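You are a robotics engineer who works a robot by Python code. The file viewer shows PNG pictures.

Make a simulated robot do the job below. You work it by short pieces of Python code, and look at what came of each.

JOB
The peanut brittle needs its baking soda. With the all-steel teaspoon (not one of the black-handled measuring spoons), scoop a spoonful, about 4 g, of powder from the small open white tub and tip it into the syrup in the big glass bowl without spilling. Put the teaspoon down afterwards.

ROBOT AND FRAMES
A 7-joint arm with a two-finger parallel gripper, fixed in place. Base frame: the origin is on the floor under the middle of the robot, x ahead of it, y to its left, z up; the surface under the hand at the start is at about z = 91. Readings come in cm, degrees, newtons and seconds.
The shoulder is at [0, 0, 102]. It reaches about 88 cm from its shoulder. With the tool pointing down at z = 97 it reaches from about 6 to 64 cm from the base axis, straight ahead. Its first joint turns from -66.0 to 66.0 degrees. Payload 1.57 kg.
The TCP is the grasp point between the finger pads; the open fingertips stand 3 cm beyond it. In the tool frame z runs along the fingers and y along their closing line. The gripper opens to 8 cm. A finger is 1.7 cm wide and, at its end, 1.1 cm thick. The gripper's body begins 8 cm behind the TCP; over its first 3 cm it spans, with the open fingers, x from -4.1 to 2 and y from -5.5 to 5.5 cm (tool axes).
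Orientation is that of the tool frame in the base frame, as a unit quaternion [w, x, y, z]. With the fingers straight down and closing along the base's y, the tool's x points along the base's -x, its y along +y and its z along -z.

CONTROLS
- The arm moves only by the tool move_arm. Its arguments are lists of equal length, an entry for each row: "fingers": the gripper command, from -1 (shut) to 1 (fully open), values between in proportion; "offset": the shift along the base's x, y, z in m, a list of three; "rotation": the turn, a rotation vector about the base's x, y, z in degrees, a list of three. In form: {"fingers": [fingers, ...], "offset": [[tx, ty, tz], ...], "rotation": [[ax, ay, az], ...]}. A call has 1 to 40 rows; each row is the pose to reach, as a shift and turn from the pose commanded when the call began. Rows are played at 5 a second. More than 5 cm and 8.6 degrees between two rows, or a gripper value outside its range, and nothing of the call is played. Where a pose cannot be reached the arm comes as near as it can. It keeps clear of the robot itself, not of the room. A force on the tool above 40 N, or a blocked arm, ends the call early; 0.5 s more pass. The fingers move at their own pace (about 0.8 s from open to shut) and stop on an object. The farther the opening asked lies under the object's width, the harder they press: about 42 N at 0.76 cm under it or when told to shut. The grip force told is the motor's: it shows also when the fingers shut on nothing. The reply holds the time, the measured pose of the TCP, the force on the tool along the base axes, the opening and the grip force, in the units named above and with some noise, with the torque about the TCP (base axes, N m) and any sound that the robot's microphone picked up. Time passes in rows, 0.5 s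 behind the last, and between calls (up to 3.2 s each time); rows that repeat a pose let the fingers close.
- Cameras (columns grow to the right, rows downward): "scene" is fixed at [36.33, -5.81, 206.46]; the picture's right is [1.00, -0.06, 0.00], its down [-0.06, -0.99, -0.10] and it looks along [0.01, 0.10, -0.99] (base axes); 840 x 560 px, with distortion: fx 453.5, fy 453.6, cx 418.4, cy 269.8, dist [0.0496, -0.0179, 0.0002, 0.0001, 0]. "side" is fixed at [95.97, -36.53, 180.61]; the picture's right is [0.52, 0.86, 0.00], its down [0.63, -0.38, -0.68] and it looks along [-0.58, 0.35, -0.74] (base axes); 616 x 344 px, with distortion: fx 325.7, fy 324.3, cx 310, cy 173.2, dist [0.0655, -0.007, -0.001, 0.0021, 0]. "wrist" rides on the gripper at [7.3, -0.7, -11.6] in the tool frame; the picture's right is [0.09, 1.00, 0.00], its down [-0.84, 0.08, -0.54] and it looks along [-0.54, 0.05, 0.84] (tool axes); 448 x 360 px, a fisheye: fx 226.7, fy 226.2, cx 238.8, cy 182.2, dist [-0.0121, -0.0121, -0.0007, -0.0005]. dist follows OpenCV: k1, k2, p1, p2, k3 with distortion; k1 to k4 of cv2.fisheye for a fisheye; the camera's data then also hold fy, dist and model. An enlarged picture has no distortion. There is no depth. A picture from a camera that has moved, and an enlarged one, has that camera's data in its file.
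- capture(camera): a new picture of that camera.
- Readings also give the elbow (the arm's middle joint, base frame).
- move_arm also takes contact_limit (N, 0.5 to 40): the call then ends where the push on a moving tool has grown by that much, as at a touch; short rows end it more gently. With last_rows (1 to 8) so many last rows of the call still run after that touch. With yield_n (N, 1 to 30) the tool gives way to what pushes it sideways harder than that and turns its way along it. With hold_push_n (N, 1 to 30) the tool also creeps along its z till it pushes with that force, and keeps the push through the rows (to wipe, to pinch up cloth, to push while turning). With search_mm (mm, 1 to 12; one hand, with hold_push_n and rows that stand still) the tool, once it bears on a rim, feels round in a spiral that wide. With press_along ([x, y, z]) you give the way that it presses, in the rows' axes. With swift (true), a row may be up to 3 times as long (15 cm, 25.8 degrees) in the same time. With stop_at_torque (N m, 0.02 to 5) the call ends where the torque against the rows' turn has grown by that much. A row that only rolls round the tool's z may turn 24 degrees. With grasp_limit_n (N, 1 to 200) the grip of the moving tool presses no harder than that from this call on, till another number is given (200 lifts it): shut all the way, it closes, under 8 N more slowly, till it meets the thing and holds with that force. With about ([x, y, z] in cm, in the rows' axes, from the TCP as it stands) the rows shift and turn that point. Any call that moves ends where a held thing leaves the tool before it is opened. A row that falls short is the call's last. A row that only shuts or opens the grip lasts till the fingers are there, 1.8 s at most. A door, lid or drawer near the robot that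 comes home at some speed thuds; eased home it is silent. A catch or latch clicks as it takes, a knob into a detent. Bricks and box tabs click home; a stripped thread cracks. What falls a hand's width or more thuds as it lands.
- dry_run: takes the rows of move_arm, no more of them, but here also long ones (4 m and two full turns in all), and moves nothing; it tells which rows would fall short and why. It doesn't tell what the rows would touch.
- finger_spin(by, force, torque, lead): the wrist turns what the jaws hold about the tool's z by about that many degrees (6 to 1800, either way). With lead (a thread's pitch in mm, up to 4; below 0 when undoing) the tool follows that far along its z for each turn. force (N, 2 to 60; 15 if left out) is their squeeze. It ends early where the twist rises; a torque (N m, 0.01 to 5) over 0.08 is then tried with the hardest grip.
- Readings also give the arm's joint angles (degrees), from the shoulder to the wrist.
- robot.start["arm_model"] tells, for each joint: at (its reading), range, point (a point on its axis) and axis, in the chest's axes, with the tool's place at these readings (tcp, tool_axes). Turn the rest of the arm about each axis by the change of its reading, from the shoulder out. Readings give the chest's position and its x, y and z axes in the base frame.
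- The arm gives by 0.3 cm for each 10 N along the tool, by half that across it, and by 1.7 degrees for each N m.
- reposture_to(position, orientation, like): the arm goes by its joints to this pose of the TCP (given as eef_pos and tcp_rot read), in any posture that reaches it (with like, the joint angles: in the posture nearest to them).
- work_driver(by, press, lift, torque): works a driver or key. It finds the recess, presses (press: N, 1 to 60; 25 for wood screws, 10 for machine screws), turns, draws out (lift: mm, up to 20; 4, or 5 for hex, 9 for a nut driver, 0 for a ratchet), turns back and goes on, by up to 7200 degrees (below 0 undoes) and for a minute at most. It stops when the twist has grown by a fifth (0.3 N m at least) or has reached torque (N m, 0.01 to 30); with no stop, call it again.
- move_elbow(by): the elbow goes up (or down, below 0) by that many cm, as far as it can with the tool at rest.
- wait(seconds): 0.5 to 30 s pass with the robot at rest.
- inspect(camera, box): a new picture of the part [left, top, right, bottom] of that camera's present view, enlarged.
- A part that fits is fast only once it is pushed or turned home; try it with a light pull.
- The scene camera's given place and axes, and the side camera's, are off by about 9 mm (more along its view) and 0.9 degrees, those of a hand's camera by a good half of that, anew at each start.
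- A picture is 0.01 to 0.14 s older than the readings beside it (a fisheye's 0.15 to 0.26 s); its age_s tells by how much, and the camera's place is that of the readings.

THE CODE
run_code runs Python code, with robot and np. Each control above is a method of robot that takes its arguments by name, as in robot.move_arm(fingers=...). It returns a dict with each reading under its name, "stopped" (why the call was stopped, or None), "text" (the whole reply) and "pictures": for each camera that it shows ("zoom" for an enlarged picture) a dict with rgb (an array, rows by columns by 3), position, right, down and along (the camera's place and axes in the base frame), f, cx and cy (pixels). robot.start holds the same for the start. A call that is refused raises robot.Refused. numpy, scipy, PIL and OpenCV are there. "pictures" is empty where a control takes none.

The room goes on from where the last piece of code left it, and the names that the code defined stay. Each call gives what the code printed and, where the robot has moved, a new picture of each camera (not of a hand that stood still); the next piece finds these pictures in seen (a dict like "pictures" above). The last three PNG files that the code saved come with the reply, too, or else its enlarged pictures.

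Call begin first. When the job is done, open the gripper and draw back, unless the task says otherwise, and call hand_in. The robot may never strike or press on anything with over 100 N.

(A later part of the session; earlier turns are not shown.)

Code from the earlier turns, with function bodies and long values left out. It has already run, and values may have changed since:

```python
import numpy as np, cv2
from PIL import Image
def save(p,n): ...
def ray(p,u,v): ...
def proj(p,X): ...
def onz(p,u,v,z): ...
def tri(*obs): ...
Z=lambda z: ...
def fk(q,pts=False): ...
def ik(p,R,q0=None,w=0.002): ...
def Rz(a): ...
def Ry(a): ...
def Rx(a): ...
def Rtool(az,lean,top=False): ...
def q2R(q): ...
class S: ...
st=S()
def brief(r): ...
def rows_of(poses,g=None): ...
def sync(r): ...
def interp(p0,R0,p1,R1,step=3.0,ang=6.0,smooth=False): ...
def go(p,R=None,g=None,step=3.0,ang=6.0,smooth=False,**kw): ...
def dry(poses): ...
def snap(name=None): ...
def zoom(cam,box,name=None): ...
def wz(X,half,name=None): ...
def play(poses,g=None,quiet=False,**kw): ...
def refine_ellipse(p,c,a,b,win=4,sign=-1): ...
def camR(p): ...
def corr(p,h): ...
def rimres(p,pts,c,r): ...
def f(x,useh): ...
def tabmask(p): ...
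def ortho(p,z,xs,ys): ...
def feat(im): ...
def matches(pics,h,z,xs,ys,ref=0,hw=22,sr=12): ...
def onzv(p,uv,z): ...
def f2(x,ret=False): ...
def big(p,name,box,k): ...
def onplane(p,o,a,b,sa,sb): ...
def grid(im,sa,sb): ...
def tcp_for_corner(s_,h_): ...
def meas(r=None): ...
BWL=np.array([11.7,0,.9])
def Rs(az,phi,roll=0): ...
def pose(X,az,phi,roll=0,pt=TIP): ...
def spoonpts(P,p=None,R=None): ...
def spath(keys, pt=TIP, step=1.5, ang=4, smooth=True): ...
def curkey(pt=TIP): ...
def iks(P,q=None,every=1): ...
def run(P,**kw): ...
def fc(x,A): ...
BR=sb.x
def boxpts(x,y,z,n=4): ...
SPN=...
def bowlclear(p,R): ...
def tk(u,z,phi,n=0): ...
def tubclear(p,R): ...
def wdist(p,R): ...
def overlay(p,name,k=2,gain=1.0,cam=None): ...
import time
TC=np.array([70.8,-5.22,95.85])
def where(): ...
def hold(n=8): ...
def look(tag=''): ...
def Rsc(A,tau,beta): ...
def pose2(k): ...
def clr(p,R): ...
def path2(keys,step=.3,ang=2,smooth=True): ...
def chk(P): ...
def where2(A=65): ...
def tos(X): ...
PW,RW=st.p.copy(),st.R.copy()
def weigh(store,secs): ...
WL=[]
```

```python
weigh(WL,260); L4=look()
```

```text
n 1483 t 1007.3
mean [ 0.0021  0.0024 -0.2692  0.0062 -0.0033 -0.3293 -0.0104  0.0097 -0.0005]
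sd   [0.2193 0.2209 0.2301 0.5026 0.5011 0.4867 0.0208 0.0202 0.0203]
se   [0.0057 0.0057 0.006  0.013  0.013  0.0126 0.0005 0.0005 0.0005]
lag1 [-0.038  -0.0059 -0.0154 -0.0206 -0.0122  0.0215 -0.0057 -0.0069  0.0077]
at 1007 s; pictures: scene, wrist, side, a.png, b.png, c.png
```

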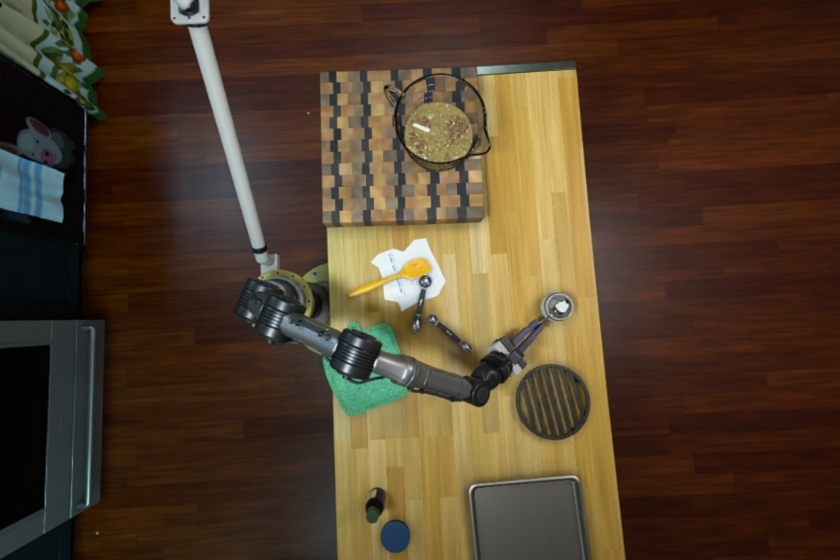

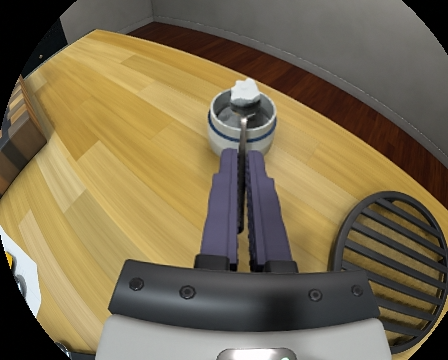

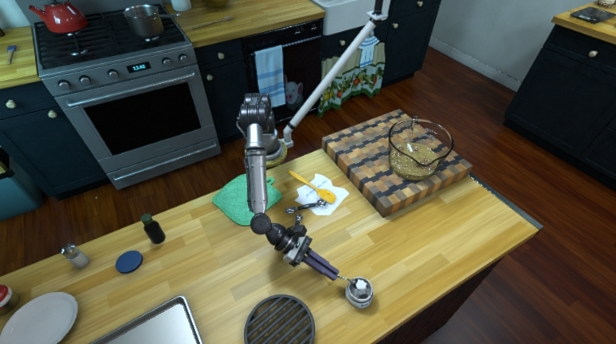

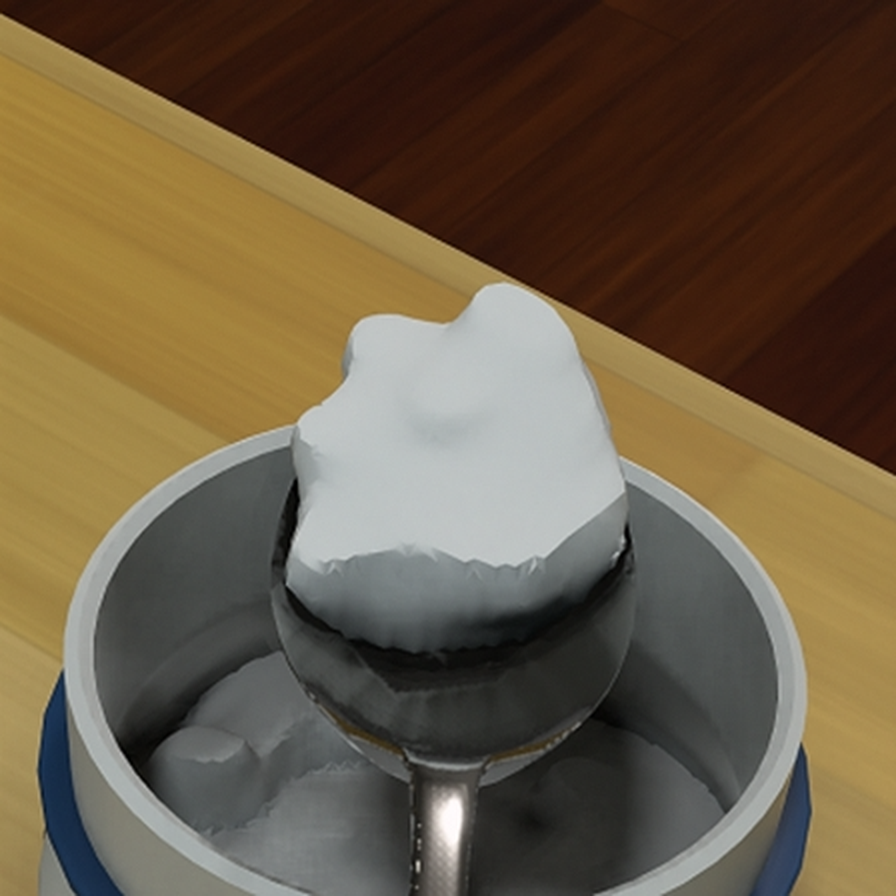

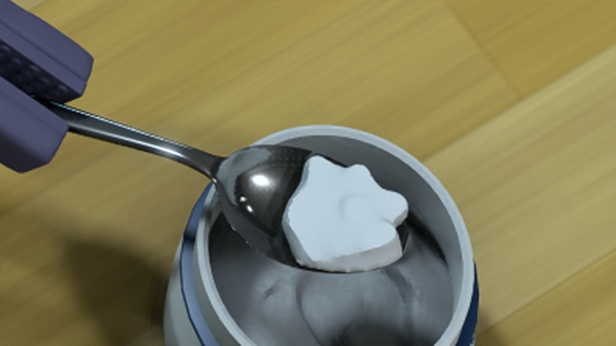

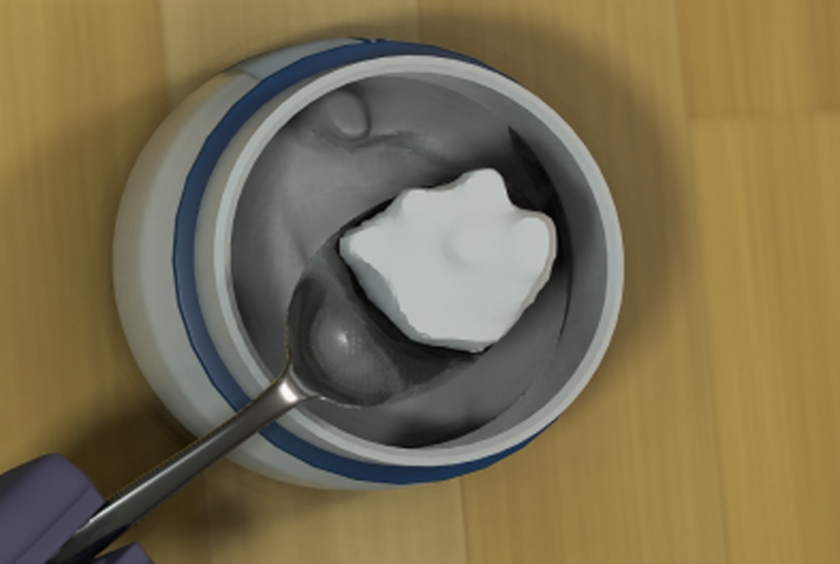

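```python
k0=curkey(); print(k0)
K1_=np.r_[k0[:2],104,34,-7,0]
KM=np.r_[66,12,115,42,-7,0]
AB=62.
KB=np.r_[BR[0]+1.2*np.cos(np.radians(AB)),BR[1]+1.2*np.sin(np.radians(AB)),115,AB,-7,0]
Pa=spath([k0,K1_],step=.7,ang=2); Pb=spath([K1_,KM],step=1.2,ang=2); Pc=spath([KM,KB],step=1.4,ang=2)
print(len(Pa),len(Pb),len(Pc),min(bowlclear(*x) for x in Pb+Pc))
r=run(Pa); 
if not r['stopped']:
    print(dry(Pb)); r=run(Pb)
C1=wz(spoonpts(BWL)[0],30,'a.png')
if not r['stopped']:
    print(dry(Pc)); r=run(Pc)
C2=wz(spoonpts(BWL)[0],30,'b.png')
Image.fromarray(np.hstack([L4[0]['rgb'],C1['rgb'],C2['rgb']])).save('a.png')
C3=zoom('scene',[385,60,505,180],'b.png')
```

```text
[72.13 -4.27 98.   33.9  -6.79  1.7 ]
14 27 39 3.1
t 1010.6 pos [ 62.94 -10.52 104.21] cmd [ 62.8  -10.37 104.4 ] angerr 0.32 F [0.6, 0.9, 0.2] T [0.02, 0.0, -0.01] w 0.61 gf 42.2 q [24.8, 30.2, 20.0, 72.4, 79.5, 50.9, 68.9] stop None
every row is in reach
t 1016.1 pos [ 57.57   4.56 115.41] cmd [ 57.61   4.66 115.4 ] angerr 0.10 F [-0.7, -0.7, -0.4] T [0.02, -0.03, -0.02] w 0.61 gf 42.1 q [11.2, 13.8, 16.5, 83.2, 73.3, 47.9, 82.3] stop None
every row is in reach
t 1024.2 pos [ 39.01  28.99 115.39] cmd [ 38.92  29.13 115.4 ] angerr 0.28 F [0.0, 0.5, -0.9] T [-0.02, -0.02, -0.02] w 0.61 gf 41.8 q [-21.2, -7.3, 22.9, 104.0, 83.5, 36.1, 76.3] stop None
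at 1024 s; pictures: scene, wrist, side, a.png, b.png
```

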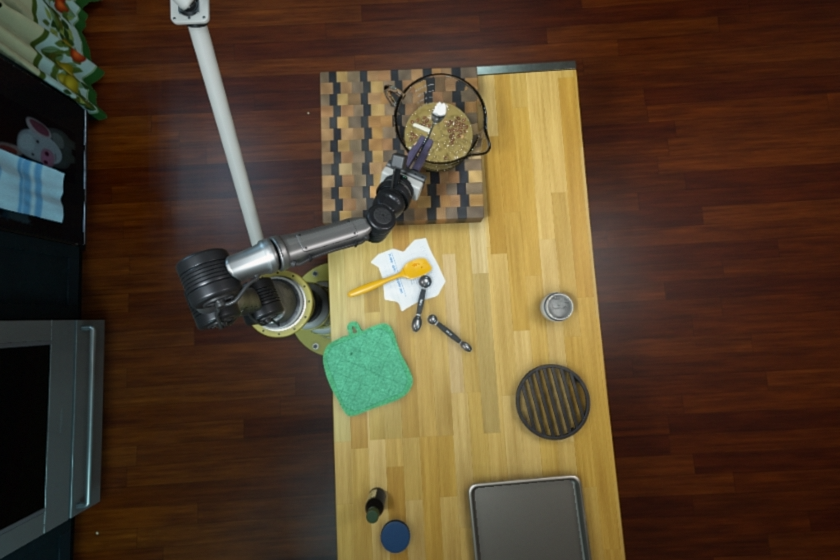

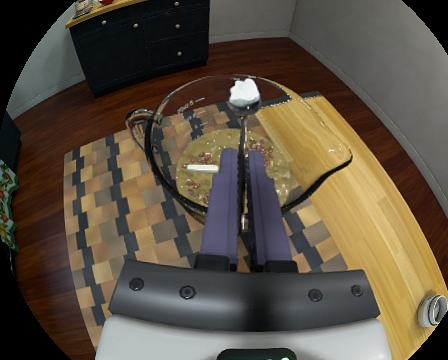

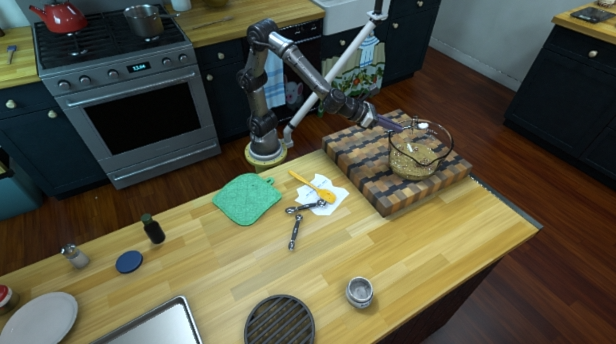

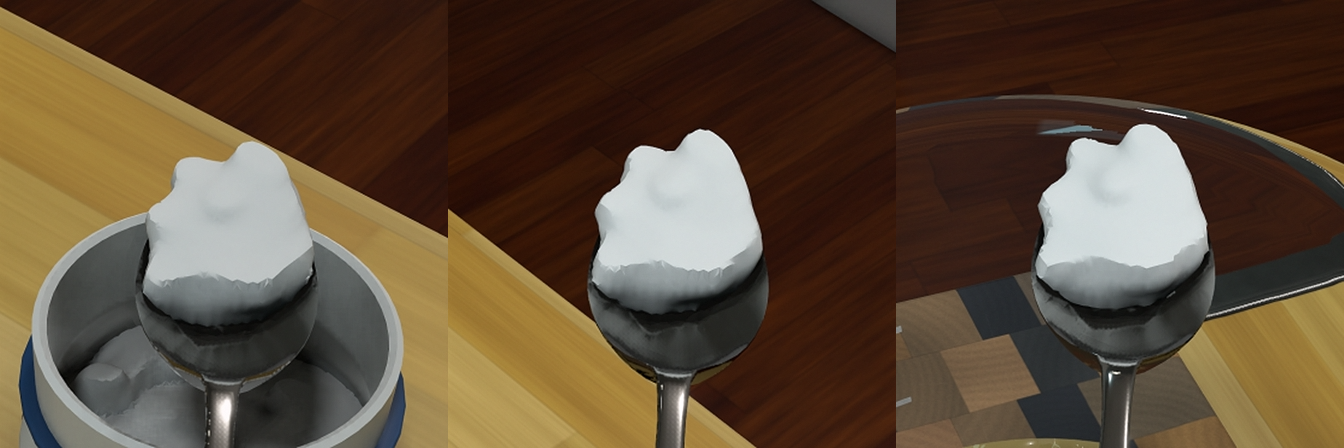

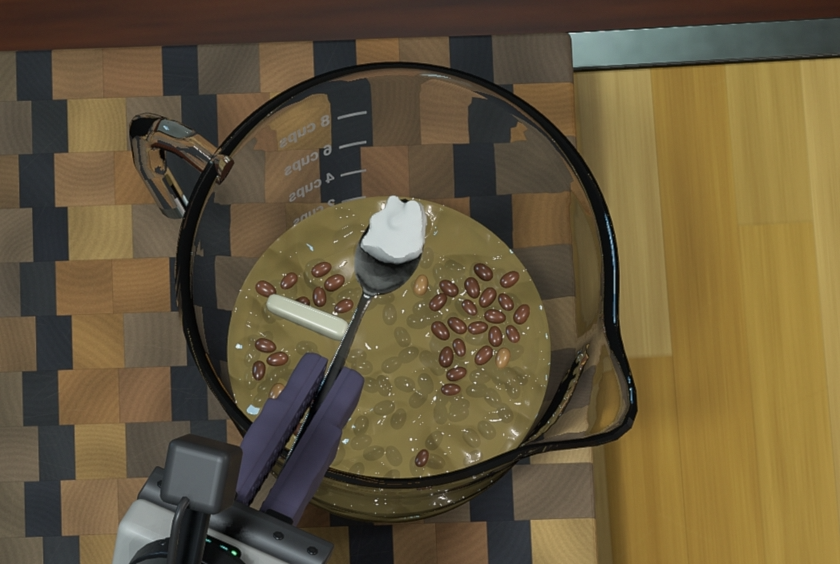

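```python
HP=np.vstack([boxpts((-.9,.9),(-1.5,1.5),(-1,3),4),boxpts((-1.1,1.1),(-2.3,2.3),(-8,-1),6),boxpts((-4.1,2.2),(-5.5,5.5),(-11,-8),7),boxpts((-4.5,4.5),(-5,5),(-26,-11),7),boxpts((4,10),(-3,2),(-15,-10.5),4)])
def bk(f,z,az,phi,roll): return np.r_[BR[0]+f*np.cos(np.radians(az)),BR[1]+f*np.sin(np.radians(az)),z,az,phi,roll]
KD=[curkey(),bk(1.2,111,60,20,0),bk(1.2,107,58,40,0),bk(1.0,104.5,56,54,0)]
Pd=spath(KD,step=.8,ang=3.5); print(len(Pd),[bowlclear(*x) for x in Pd[::2]],max(wdist(*x) for x in Pd)); print(dry(Pd))
Qd=iks(Pd); print(Qd[::4].round(0))
for az,phi in ((56,54),(50,58),(45,62)):
    KE=[KD[-1],bk(1.0,104.5,(56+az)/2,(54+phi)/2,-45),bk(1.0,105,az,phi,-90),bk(1.0,105.5,az,phi,-135)]
    Pe=spath(KE,step=.8,ang=6); print(az,phi,len(Pe),np.array([bowlclear(*x) for x in Pe[::3]]),max(wdist(*x) for x in Pe))
    print(iks(Pe,Qd[-1,:7])[::4].round(1))
```

```text
28 [np.float64(3.1), np.float64(3.2), np.float64(3.4), np.float64(3.7), np.float64(4.0), np.float64(4.2), np.float64(4.4), np.float64(4.3), np.float64(4.3), np.float64(4.4), np.float64(4.6), np.float64(4.9), np.float64(5.0), np.float64(5.2)] 63.53389559383873
every row is in reach
[[-22.  -7.  22. 104.  83.  35.  77.   0.]
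 [-23.  -5.  18. 104.  71.  34.  89.   0.]
 [-26.   0.  10. 100.  46.  36. 115.   0.]
 [-31.   8.   4.  90.  23.  48. 140.   0.]
 [-35.  18.   0.  77.  10.  65. 154.   0.]
 [-38.  29.  -3.  62.   4.  81. 160.   0.]
 [-39.  39.  -6.  50.   1.  94. 163.   0.]]
56 54 36 [5.2 5.1 4.9 4.7 4.5 4.4 4.  3.4 3.  2.8 2.7 2.7] 63.51822322194678
[[ -39.7   41.    -6.4   47.1    0.4   96.8  163.5    0. ]
 [ -41.3   39.5   -5.9   49.3   -2.9   94.5  159.7    0. ]
 [ -44.6   35.3   -4.3   55.6  -10.1   88.2  152.2    0. ]
 [ -48.9   28.4   -1.3   66.1  -20.1   77.2  143.4    0. ]
 [ -52.8   19.9    2.8   78.9  -32.7   63.1  136.     0. ]
 [ -54.8   11.5    7.3   91.5  -48.2   48.   131.6    0. ]
 [ -53.8    4.    12.4  101.1  -67.3   34.3  131.9    0. ]
 [ -50.6   -2.6   19.4  105.   -89.    23.9  137.6    0. ]
 [ -47.6   -8.4   27.9  103.4 -106.4   18.   144.7    0. ]]
50 58 36 [5.2 5.1 5.  4.9 4.8 4.8 4.6 4.1 3.8 3.6 3.5 3.5] 63.5236998103035
[[-39.7  41.   -6.4  47.1   0.4  96.8 163.5   0. ]
 [-41.4  40.   -6.   48.6  -3.   95.2 160.2   0. ]
 [-44.9  36.9  -4.8  53.3 -10.4  90.5 153.3   0. ]
 [-49.4  31.5  -2.4  61.9 -20.5  81.9 145.    0. ]
 [-53.8  24.5   1.1  73.  -32.2  70.7 137.1   0. ]
 [-56.5  17.1   4.8  84.4 -45.   58.5 130.6   0. ]
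 [-56.6   9.6   8.8  95.3 -59.   44.9 126.4   0. ]
 [-54.4   4.   12.3 102.3 -73.3  33.5 125.3   0. ]
 [-52.1   0.5  15.2 105.1 -84.1  26.5 126.4   0. ]]
45 62 36 [5.2 5.1 5.1 5.  5.  5.1 5.2 4.9 4.6 4.4 4.4 4.4] 63.52921172881878
[[-39.8  41.   -6.4  47.    0.4  96.8 163.5   0. ]
 [-41.4  40.5  -6.2  47.9  -3.1  96.  160.6   0. ]
 [-45.   38.5  -5.4  50.9 -10.6  92.9 154.2   0. ]
 [-49.7  34.6  -3.5  57.5 -20.6  86.7 146.    0. ]
 [-54.2  29.1  -0.7  66.7 -31.5  77.9 137.2   0. ]
 [-57.3  22.9   2.4  76.7 -42.1  67.9 128.7   0. ]
 [-58.   15.1   6.   88.3 -52.9  54.3 121.8   0. ]
 [-56.6   9.    8.8  96.8 -63.   42.2 117.1   0. ]
 [-54.8   5.7  10.4 101.  -69.8  34.7 114.6   0. ]]
at 1024 s; pictures: scene, wrist, side
```

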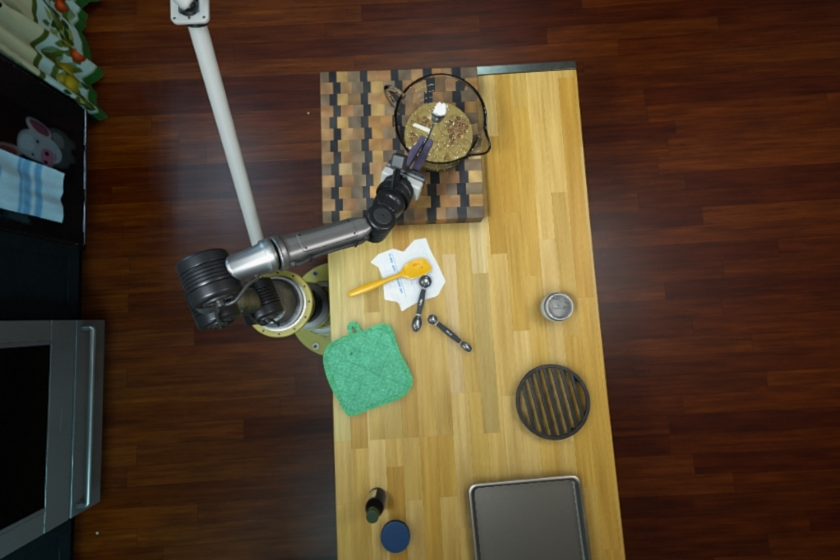

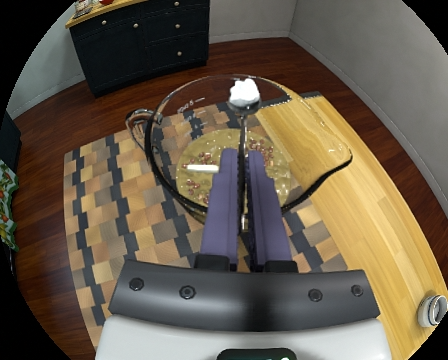

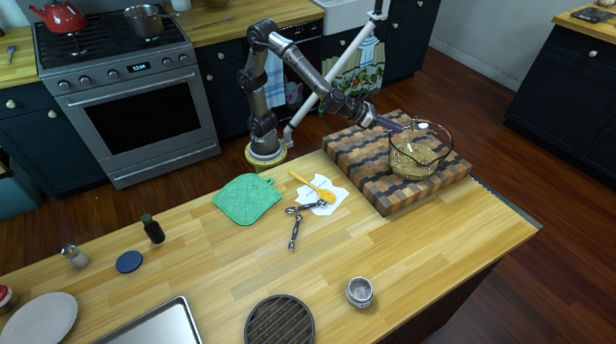

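```python
KE=[KD[-1],bk(1.0,104.5,53,56,-45),bk(1.0,105,50,58,-90),bk(1.0,105.5,50,58,-135)]
Pe=spath(KE,step=.8,ang=6)
def lowout(p,R):
    X=np.vstack([p+HP@R.T,spoonpts(SPN,p,R)]); rr=np.hypot(X[:,0]-BR[0],X[:,1]-BR[1]); return X[rr>8.5,2].min().round(1)
print(np.array([lowout(*x) for x in Pe[::3]]))
r=run(Pd)
D1=wz(spoonpts(BWL)[0],70,'a.png')
if not r['stopped']:
    Pe1=spath(KE[:3],step=.8,ang=5); print(dry(Pe1)); r=run(Pe1); r=robot.wait(seconds=1); st.last=r
    D2=wz(spoonpts(BWL)[0],70,'b.png'); D3=zoom('side',[375,105,470,190],'c.png')
```

```text
[122.3 122.1 121.7 120.8 119.6 117.5 115.7 114.2 113.1 111.6 110.7 110.3]
t 1029.9 pos [ 41.41  34.54 114.36] cmd [ 41.33  34.57 114.45] angerr 0.14 F [0.1, -0.6, -0.5] T [-0.01, -0.01, 0.02] w 0.61 gf 41.5 q [-39.6, 41.1, -6.7, 47.6, 0.6, 96.6, 163.5] stop None
every row is in reach
t 1035.9 pos [ 39.34  35.16 114.26] cmd [ 39.18  35.16 114.26] angerr 0.44 F [0.3, -0.7, -0.1] T [0.02, 0.01, -0.02] w 0.61 gf 42.0 q [-56.5, 15.2, 6.2, 86.4, -47.5, 55.6, 129.1] stop None
at 1037 s; pictures: scene, wrist, side, a.png, b.png, c.png
```

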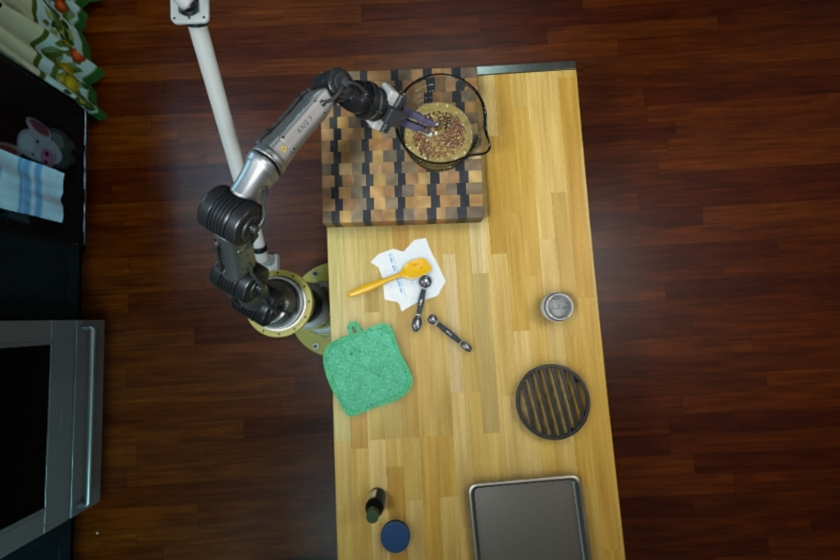

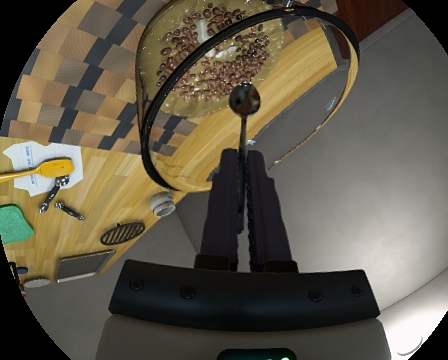

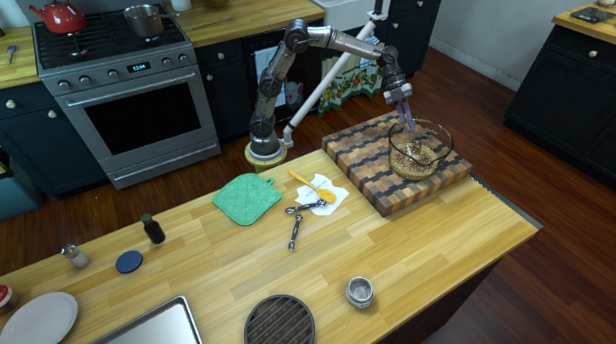

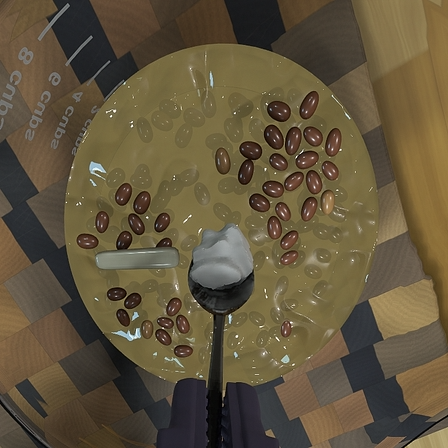

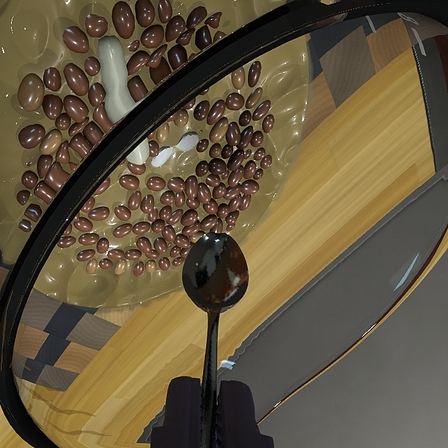

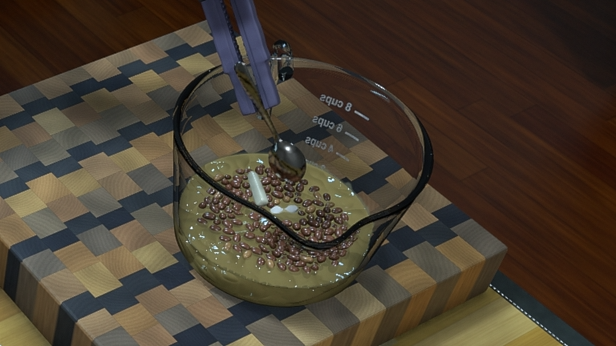

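```python
Pu=spath([KE[2],bk(1.0,109,53,54,-45),bk(1.0,113,58,42,0),bk(1.0,117,62,20,0)],step=1.2,ang=6); print(min(bowlclear(*x) for x in Pu),min(lowout(*x) for x in Pu)); print(dry(Pu))
r=run(Pu)
U1=wz(spoonpts(BWL)[0],30,'a.png'); U2=zoom('side',[375,105,470,190],'b.png'); U3=zoom('scene',[385,60,505,180],'c.png')
```

```text
4.2 114.2
every row is in reach
t 1043.2 pos [ 39.5   30.16 122.32] cmd [ 39.48  30.19 122.42] angerr 0.33 F [0.2, 0.0, -0.2] T [0.01, 0.0, 0.01] w 0.61 gf 42.2 q [-29.1, 9.6, 1.0, 80.4, 21.6, 59.9, 141.1] stop None
at 1043 s; pictures: scene, wrist, side, a.png, b.png, c.png
```

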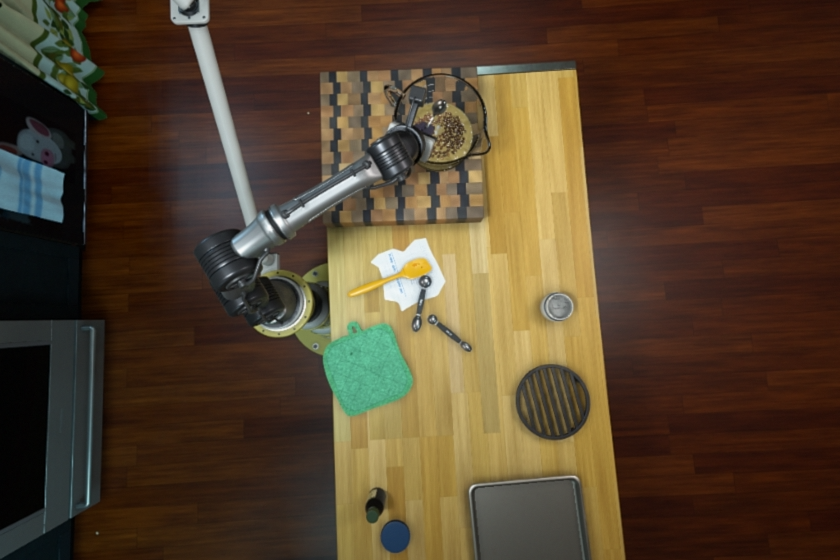

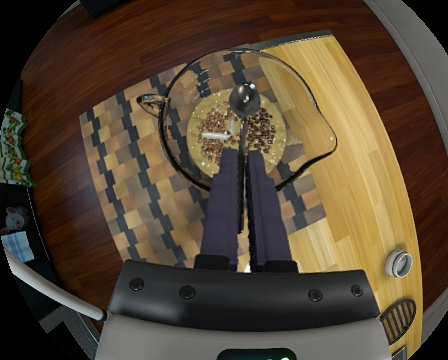

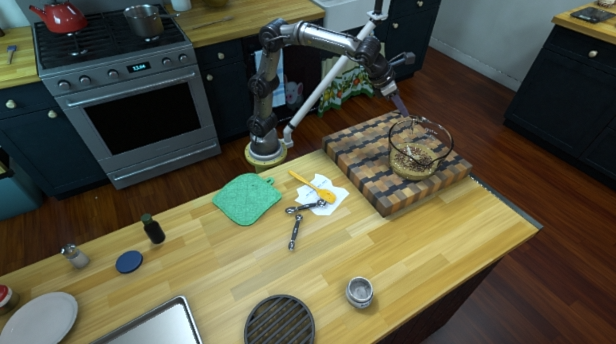

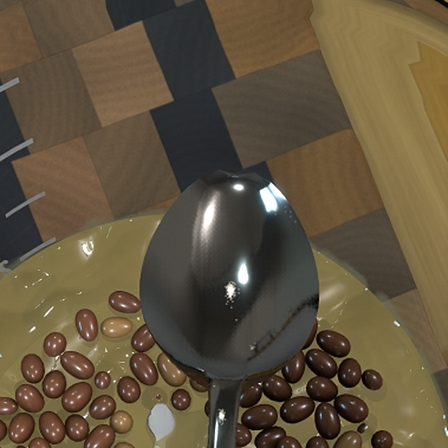

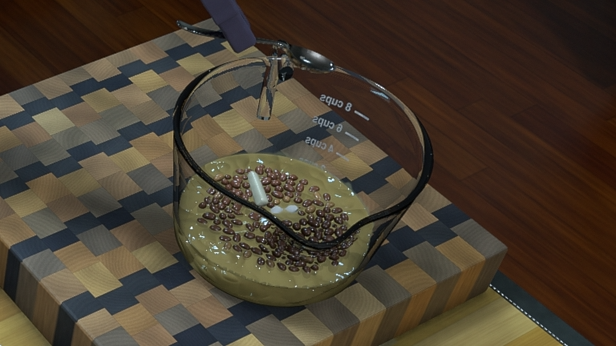

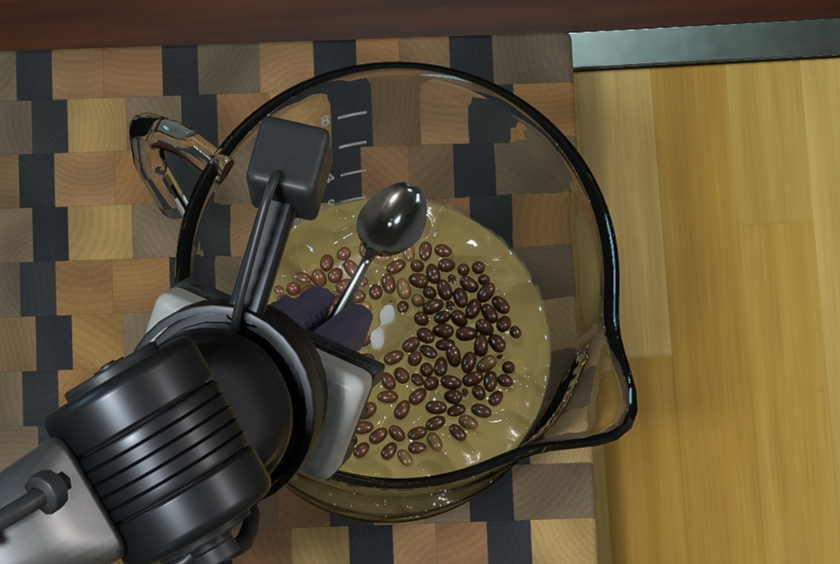

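```python
P=spath([curkey(),np.r_[66,12,117,42,0,0],K1_],step=3,ang=5); print(min(bowlclear(*x) for x in P),dry(P[:40])); r=run(P)
r=go(PW,RW,step=1,smooth=True)
V1=zoom('scene',[385,60,505,180],'a.png')
WE=[]; weigh(WE,220)
```

```text
7.1 every row is in reach
t 1049.5 pos [ 62.85 -10.52 104.47] cmd [ 62.8  -10.37 104.4 ] angerr 0.33 F [0.1, -0.6, 0.1] T [-0.02, -0.02, -0.01] w 0.61 gf 41.9 q [24.7, 34.2, 11.1, 77.8, 79.6, 50.4, 68.3] stop None
t 1052.0 pos [ 62.96 -10.63  98.35] cmd [ 62.81 -10.4   98.45] angerr 0.13 F [-0.4, 0.5, 0.3] T [-0.04, -0.02, 0.02] w 0.61 gf 41.5 q [25.0, 38.2, 14.9, 77.5, 85.2, 50.5, 60.6] stop None
n 225 t 1166.7
mean [ 0.013   0.02   -0.2465  0.0093  0.0422 -0.1831 -0.0108  0.0097 -0.0006]
sd   [0.2207 0.2308 0.2263 0.4978 0.5117 0.5405 0.0196 0.0199 0.021 ]
se   [0.0147 0.0154 0.0151 0.0332 0.0341 0.036  0.0013 0.0013 0.0014]
lag1 [-0.1188 -0.001   0.0038 -0.0581  0.0441  0.0542 -0.0991 -0.0419 -0.0663]
at 1167 s; pictures: scene, wrist, side, a.png
```

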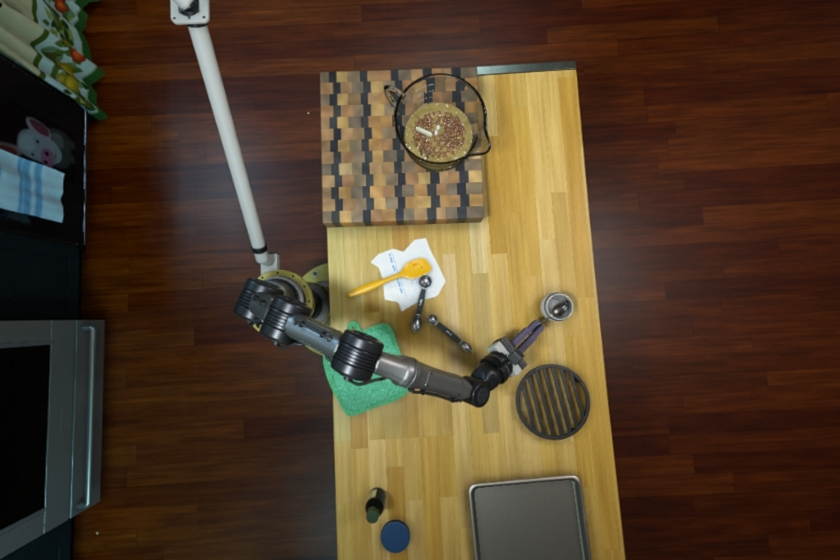

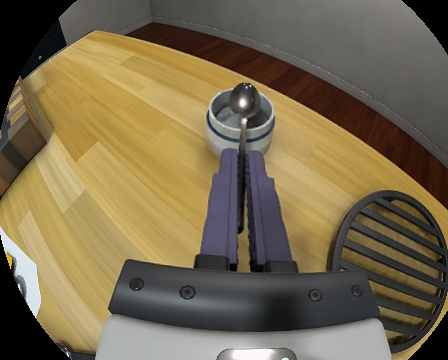

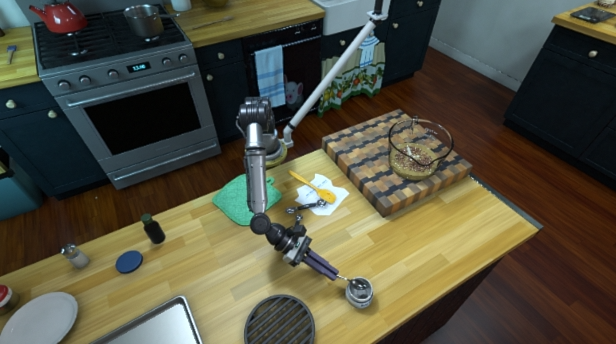

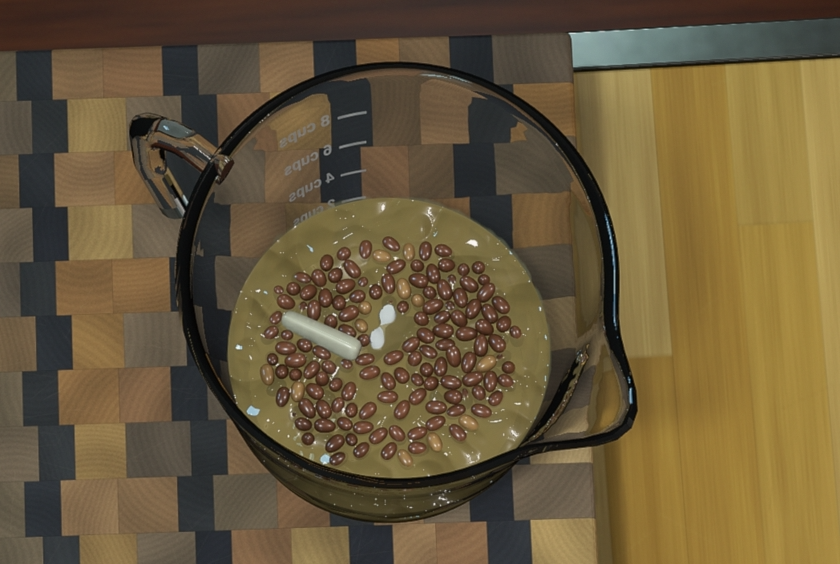

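```python
weigh(WE,280)
```

```text
n 638 t 1377.3
mean [ 0.0109  0.0011 -0.2413  0.0161  0.0066 -0.2011 -0.0106  0.0099 -0.0013]
sd   [0.2209 0.226  0.2277 0.5056 0.5033 0.5122 0.0205 0.0205 0.0197]
se   [0.0087 0.0089 0.009  0.02   0.0199 0.0203 0.0008 0.0008 0.0008]
lag1 [-0.0474 -0.0069 -0.0241 -0.0196  0.0532  0.0514 -0.003  -0.1026 -0.054 ]
at 1377 s; pictures: scene, wrist, side
```

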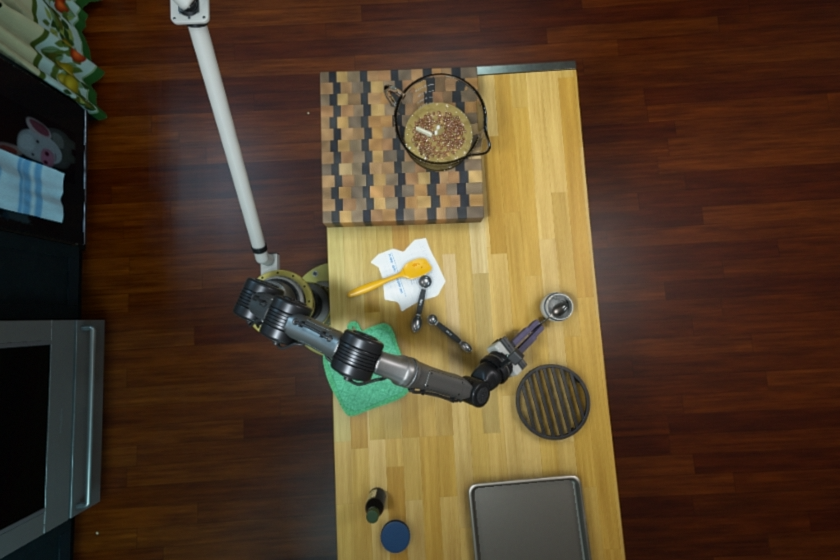

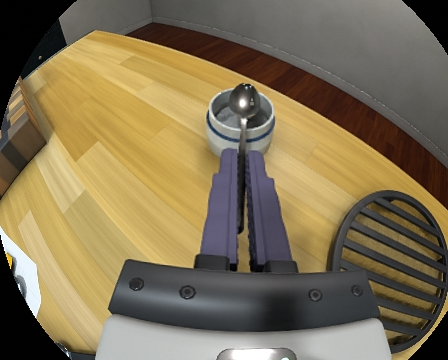

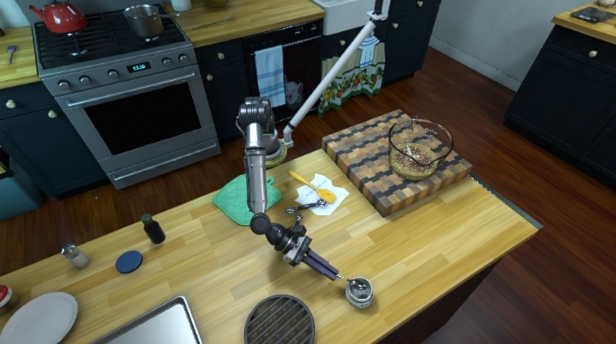

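```python
weigh(WE,280)
```

```text
n 1052 t 1588.5
mean [ 0.0114  0.0109 -0.2431  0.0182  0.0102 -0.1833 -0.0103  0.0099 -0.0007]
sd   [0.2223 0.2271 0.2303 0.5011 0.4986 0.5086 0.0204 0.0209 0.02  ]
se   [0.0069 0.007  0.0071 0.0154 0.0154 0.0157 0.0006 0.0006 0.0006]
lag1 [-0.0558  0.0051 -0.0122 -0.0025  0.0213  0.0538 -0.0089 -0.0823 -0.0146]
at 1588 s; pictures: scene, wrist, side
```

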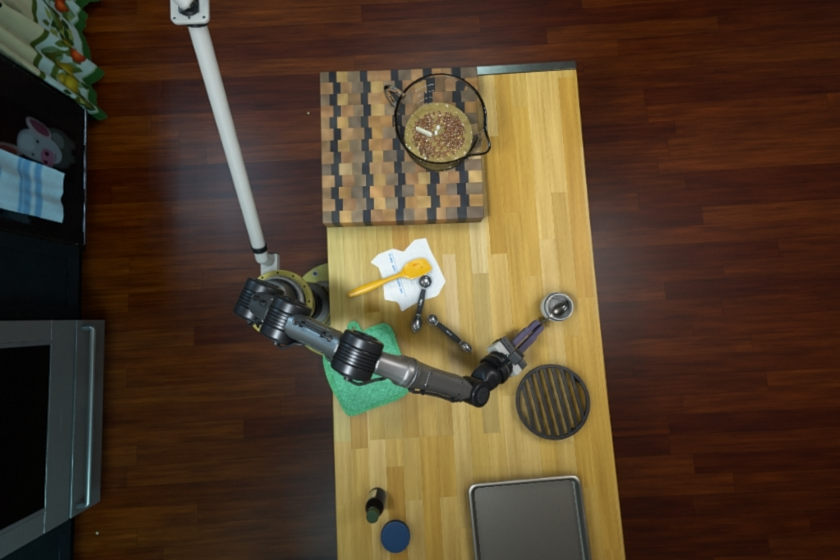

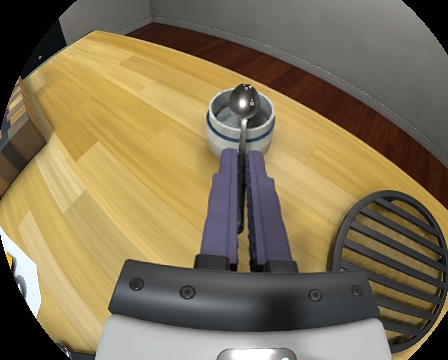

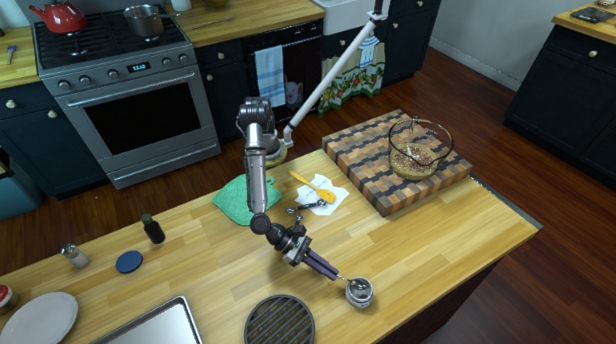

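```python
weigh(WE,280)
def mass():
    A=np.array(WL);B=np.array(WE); arm=(spoonpts([12.4,0,.8],PW,RW)[0]-PW)/100; tv=np.cross(arm,[0,0,-1]); L=np.linalg.norm(tv); tv/=L
    est=[]
    for nm,fa,fb in (('mean force',-A[:,3]/.00981,-B[:,3]/.00981),('force',-A[:,6]/.00981,-B[:,6]/.00981),('torque',A[:,7:10]@tv/L/.00981,B[:,7:10]@tv/L/.00981)):
        d=fa.mean()-fb.mean(); s_=np.sqrt(fa.var()/len(fa)+fb.var()/len(fb)); est.append((d,s_)); print(nm,'%.2f +- %.2f g'%(d,s_))
    est=np.array(est); w=1/est[:,1]**2; print('all %.2f +- %.2f g'%((est[:,0]*w).sum()/w.sum(),w.sum()**-.5))
mass()
```

```text
n 1434 t 1783.3
mean [ 0.0128  0.0005 -0.2401  0.013   0.0121 -0.1789 -0.0105  0.0099 -0.0003]
sd   [0.2207 0.2272 0.2278 0.5094 0.4967 0.5058 0.0206 0.0207 0.0198]
se   [0.0058 0.006  0.006  0.0135 0.0131 0.0134 0.0005 0.0005 0.0005]
lag1 [-0.029   0.0161 -0.0173 -0.0026  0.0147  0.0401 -0.0112 -0.0501 -0.0087]
mean force 2.97 +- 0.86 g
force 15.33 +- 1.87 g
torque -0.27 +- 0.80 g
all 2.50 +- 0.56 g
at 1783 s; pictures: scene, wrist, side
```

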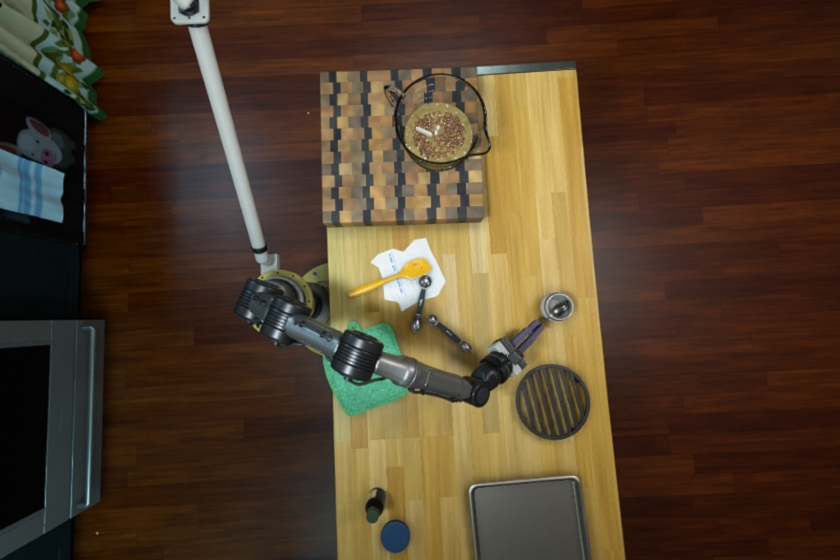

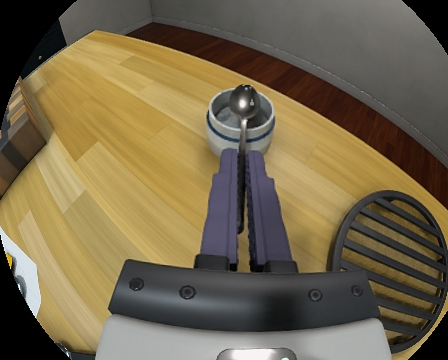

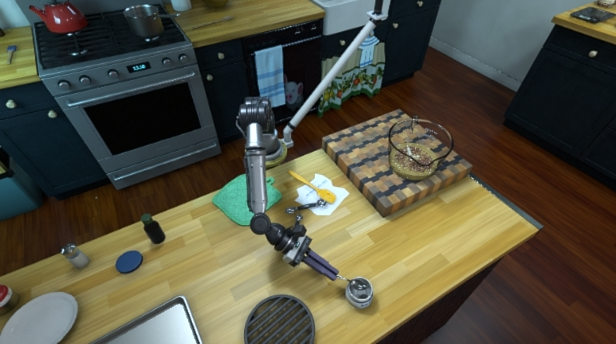

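```python
LP=np.array([12.4,0,.8])
def wpose(az,z=98.2): return pose([TC[0],TC[1],z],az,-6,0,LP)
def balance(store,secs,lo=12,hi=42,nb=12):
    t0=time.time(); g=np.arange(lo-4,hi+6,.05)
    def post():
        if not store: return np.ones(len(g))/len(g)
        A=np.array(store); f=1/(1+np.exp(-(A[:,0][None]-g[:,None])/.15))
        ll=-((A[:,1][None]+.01*f)**2).sum(1)/(2*.0203**2); p=np.exp(ll-ll.max()); return p/p.sum()
    while time.time()-t0<secs:
        c=np.cumsum(post()); az=float(np.clip(g[np.searchsorted(c,np.random.uniform(.3,.7))],lo,hi))
        k=curkey(LP); P=spath([k,np.r_[TC[0],TC[1],98.2,az,-6,0]],pt=LP,step=.5,ang=2)
        r=run(P,quiet=True)
        if r['stopped']: break
        for i in range(nb):
            r=robot.wait(seconds=.5); st.last=r; pm,Rm=meas(r); d=spoonpts([8,0,.8],pm,Rm)[0]-pm
            store.append([np.degrees(np.arctan2(d[1],d[0])),r['ft_torque'][0],r['ft_torque'][1],r['mean force'][2]])
    p=post(); c=np.cumsum(p); qs=g[np.searchsorted(c,[.025,.16,.5,.84,.975])]
    A=np.array(store); m=qs[2]
    print(len(A),'az quantiles',qs,'tau mNm',5/np.sin(np.radians(qs)),'below',A[A[:,0]<m,1].mean().round(4),(A[:,0]<m).sum(),'above',A[A[:,0]>=m,1].mean().round(4),(A[:,0]>=m).sum(),'Fz %.4f'%A[:,3].mean())
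    return qs
print([clr(*wpose(a)) for a in (12,25,42)])
BE=[]; qe=balance(BE,270)
```

```text
[array([ 1.79,  2.78, 96.82,  3.83, 44.53]), array([ 1.79,  2.78, 96.82,  3.83, 48.37]), array([ 1.79,  2.78, 96.82,  3.83, 55.49])]
336 az quantiles [17.25 17.65 18.4  20.45 41.  ] tau mNm [16.86 16.49 15.84 14.31  7.62] below -0.0002 288 above -0.0092 48 Fz -0.2424
at 1970 s; pictures: scene, wrist, side
```

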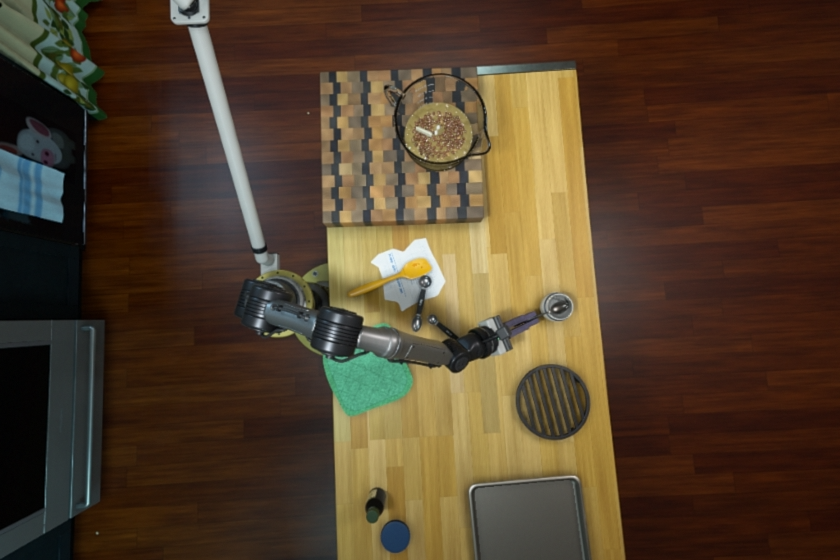

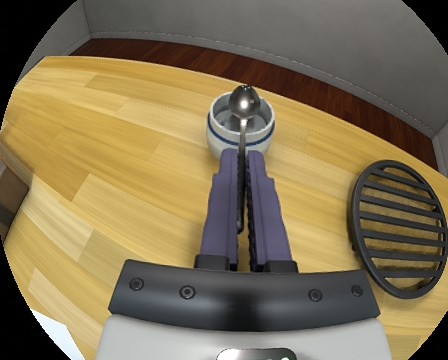

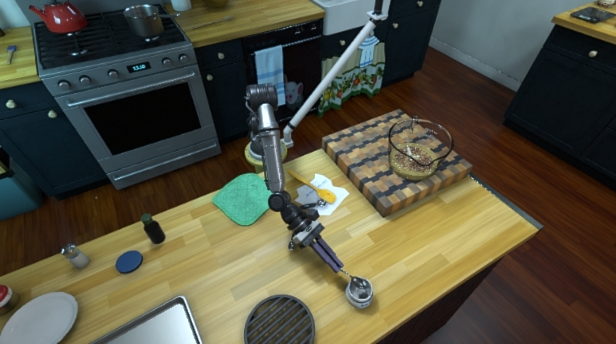

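```python
def bins(store,w=1.0):
    A=np.array(store)
    for b in np.unique(np.floor(A[:,0]/w)):
        m=np.floor(A[:,0]/w)==b; print('%.1f n=%d tx %.4f ty %.4f (se %.4f)'%(A[m,0].mean(),m.sum(),A[m,1].mean(),A[m,2].mean(),.0203/np.sqrt(m.sum())))
for x in WE[:200]: BE.append([34.,x[7],x[8],x[3]])
qe=balance(BE,280); bins(BE)
```

```text
896 az quantiles [17.3  17.65 18.35 19.7  30.45] tau mNm [16.81 16.49 15.88 14.83  9.87] below 0.0006 648 above -0.0109 248 Fz -0.2395
12.2 n=12 tx -0.0008 ty 0.0017 (se 0.0059)
15.7 n=24 tx -0.0008 ty 0.0150 (se 0.0041)
16.6 n=600 tx 0.0007 ty 0.0091 (se 0.0008)
17.2 n=12 tx -0.0000 ty 0.0017 (se 0.0059)
19.0 n=12 tx -0.0125 ty 0.0308 (se 0.0059)
20.7 n=12 tx -0.0117 ty 0.0100 (se 0.0059)
31.7 n=12 tx -0.0033 ty -0.0033 (se 0.0059)
32.2 n=12 tx -0.0092 ty 0.0067 (se 0.0059)
34.0 n=200 tx -0.0114 ty 0.0111 (se 0.0014)
at 2166 s; pictures: scene, wrist, side
```

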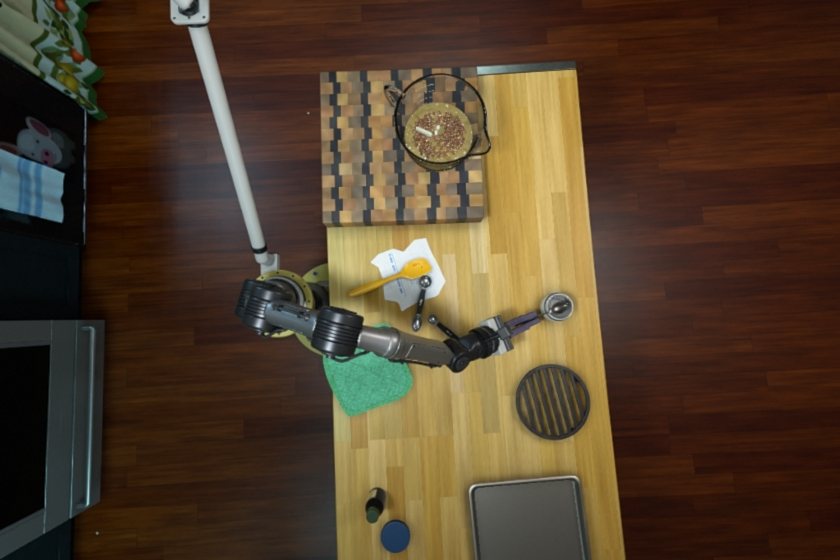

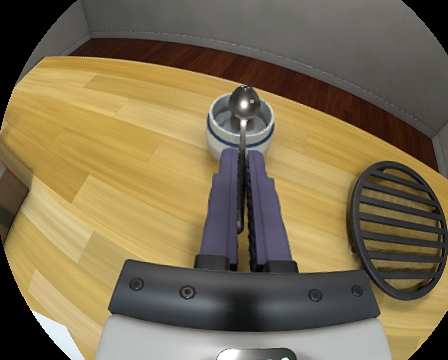

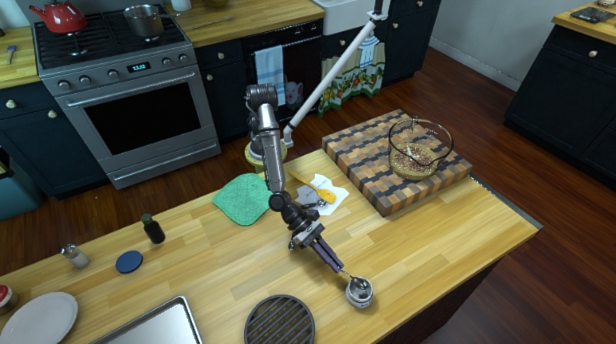

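```python
def balance(store,secs,lo=12,hi=42,nb=10):
    t0=time.time(); g=np.arange(lo-2,hi+2,.05)
    def post():
        if not store: return np.ones(len(g))/len(g)
        A=np.array(store); f=1/(1+np.exp(-(A[:,0][None]-g[:,None])/.1))
        ll=-((A[:,1][None]+.01*f)**2).sum(1)/(2*.0203**2); p=np.exp(ll-ll.max()); return p/p.sum()
    while time.time()-t0<secs:
        c=np.cumsum(post()); az=float(np.clip(g[np.searchsorted(c,np.random.uniform(.25,.75))],lo,hi))
        p_,R_=wpose(az); d=spoonpts([8,0,.8],p_,R_)[0]-p_; az+=az-np.degrees(np.arctan2(d[1],d[0]))
        k=curkey(LP); P=spath([k,np.r_[TC[0],TC[1],98.4,az,-6,0]],pt=LP,step=.5,ang=2)
        r=run(P,quiet=True)
        if r['stopped']: break
        for i in range(nb):
            r=robot.wait(seconds=.5); st.last=r; pm,Rm=meas(r); d=spoonpts([8,0,.8],pm,Rm)[0]-pm
            store.append([np.degrees(np.arctan2(d[1],d[0])),r['ft_torque'][0],r['ft_torque'][1],r['mean force'][2]])
    p=post(); c=np.cumsum(p); qs=g[np.searchsorted(c,[.025,.16,.5,.84,.975])]
    A=np.array(store); m=qs[2]
    print(len(A),'az quantiles',qs,'tau mNm',5/np.sin(np.radians(qs)),'Fz %.4f'%A[:,3].mean())
    return qs
qe=balance(BE,280); bins(BE)
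```

```text
1276 az quantiles [17.55 17.6  17.7  17.8  18.1 ] tau mNm [16.58 16.54 16.45 16.36 16.09] Fz -0.2407
12.2 n=12 tx -0.0008 ty 0.0017 (se 0.0059)
15.7 n=24 tx -0.0008 ty 0.0150 (se 0.0041)
16.6 n=600 tx 0.0007 ty 0.0091 (se 0.0008)
17.6 n=352 tx -0.0033 ty 0.0101 (se 0.0011)
18.4 n=40 tx -0.0075 ty 0.0077 (se 0.0032)
19.0 n=12 tx -0.0125 ty 0.0308 (se 0.0059)
20.7 n=12 tx -0.0117 ty 0.0100 (se 0.0059)
31.7 n=12 tx -0.0033 ty -0.0033 (se 0.0059)
32.2 n=12 tx -0.0092 ty 0.0067 (se 0.0059)
34.0 n=200 tx -0.0114 ty 0.0111 (se 0.0014)
at 2374 s; pictures: scene, wrist, side
```

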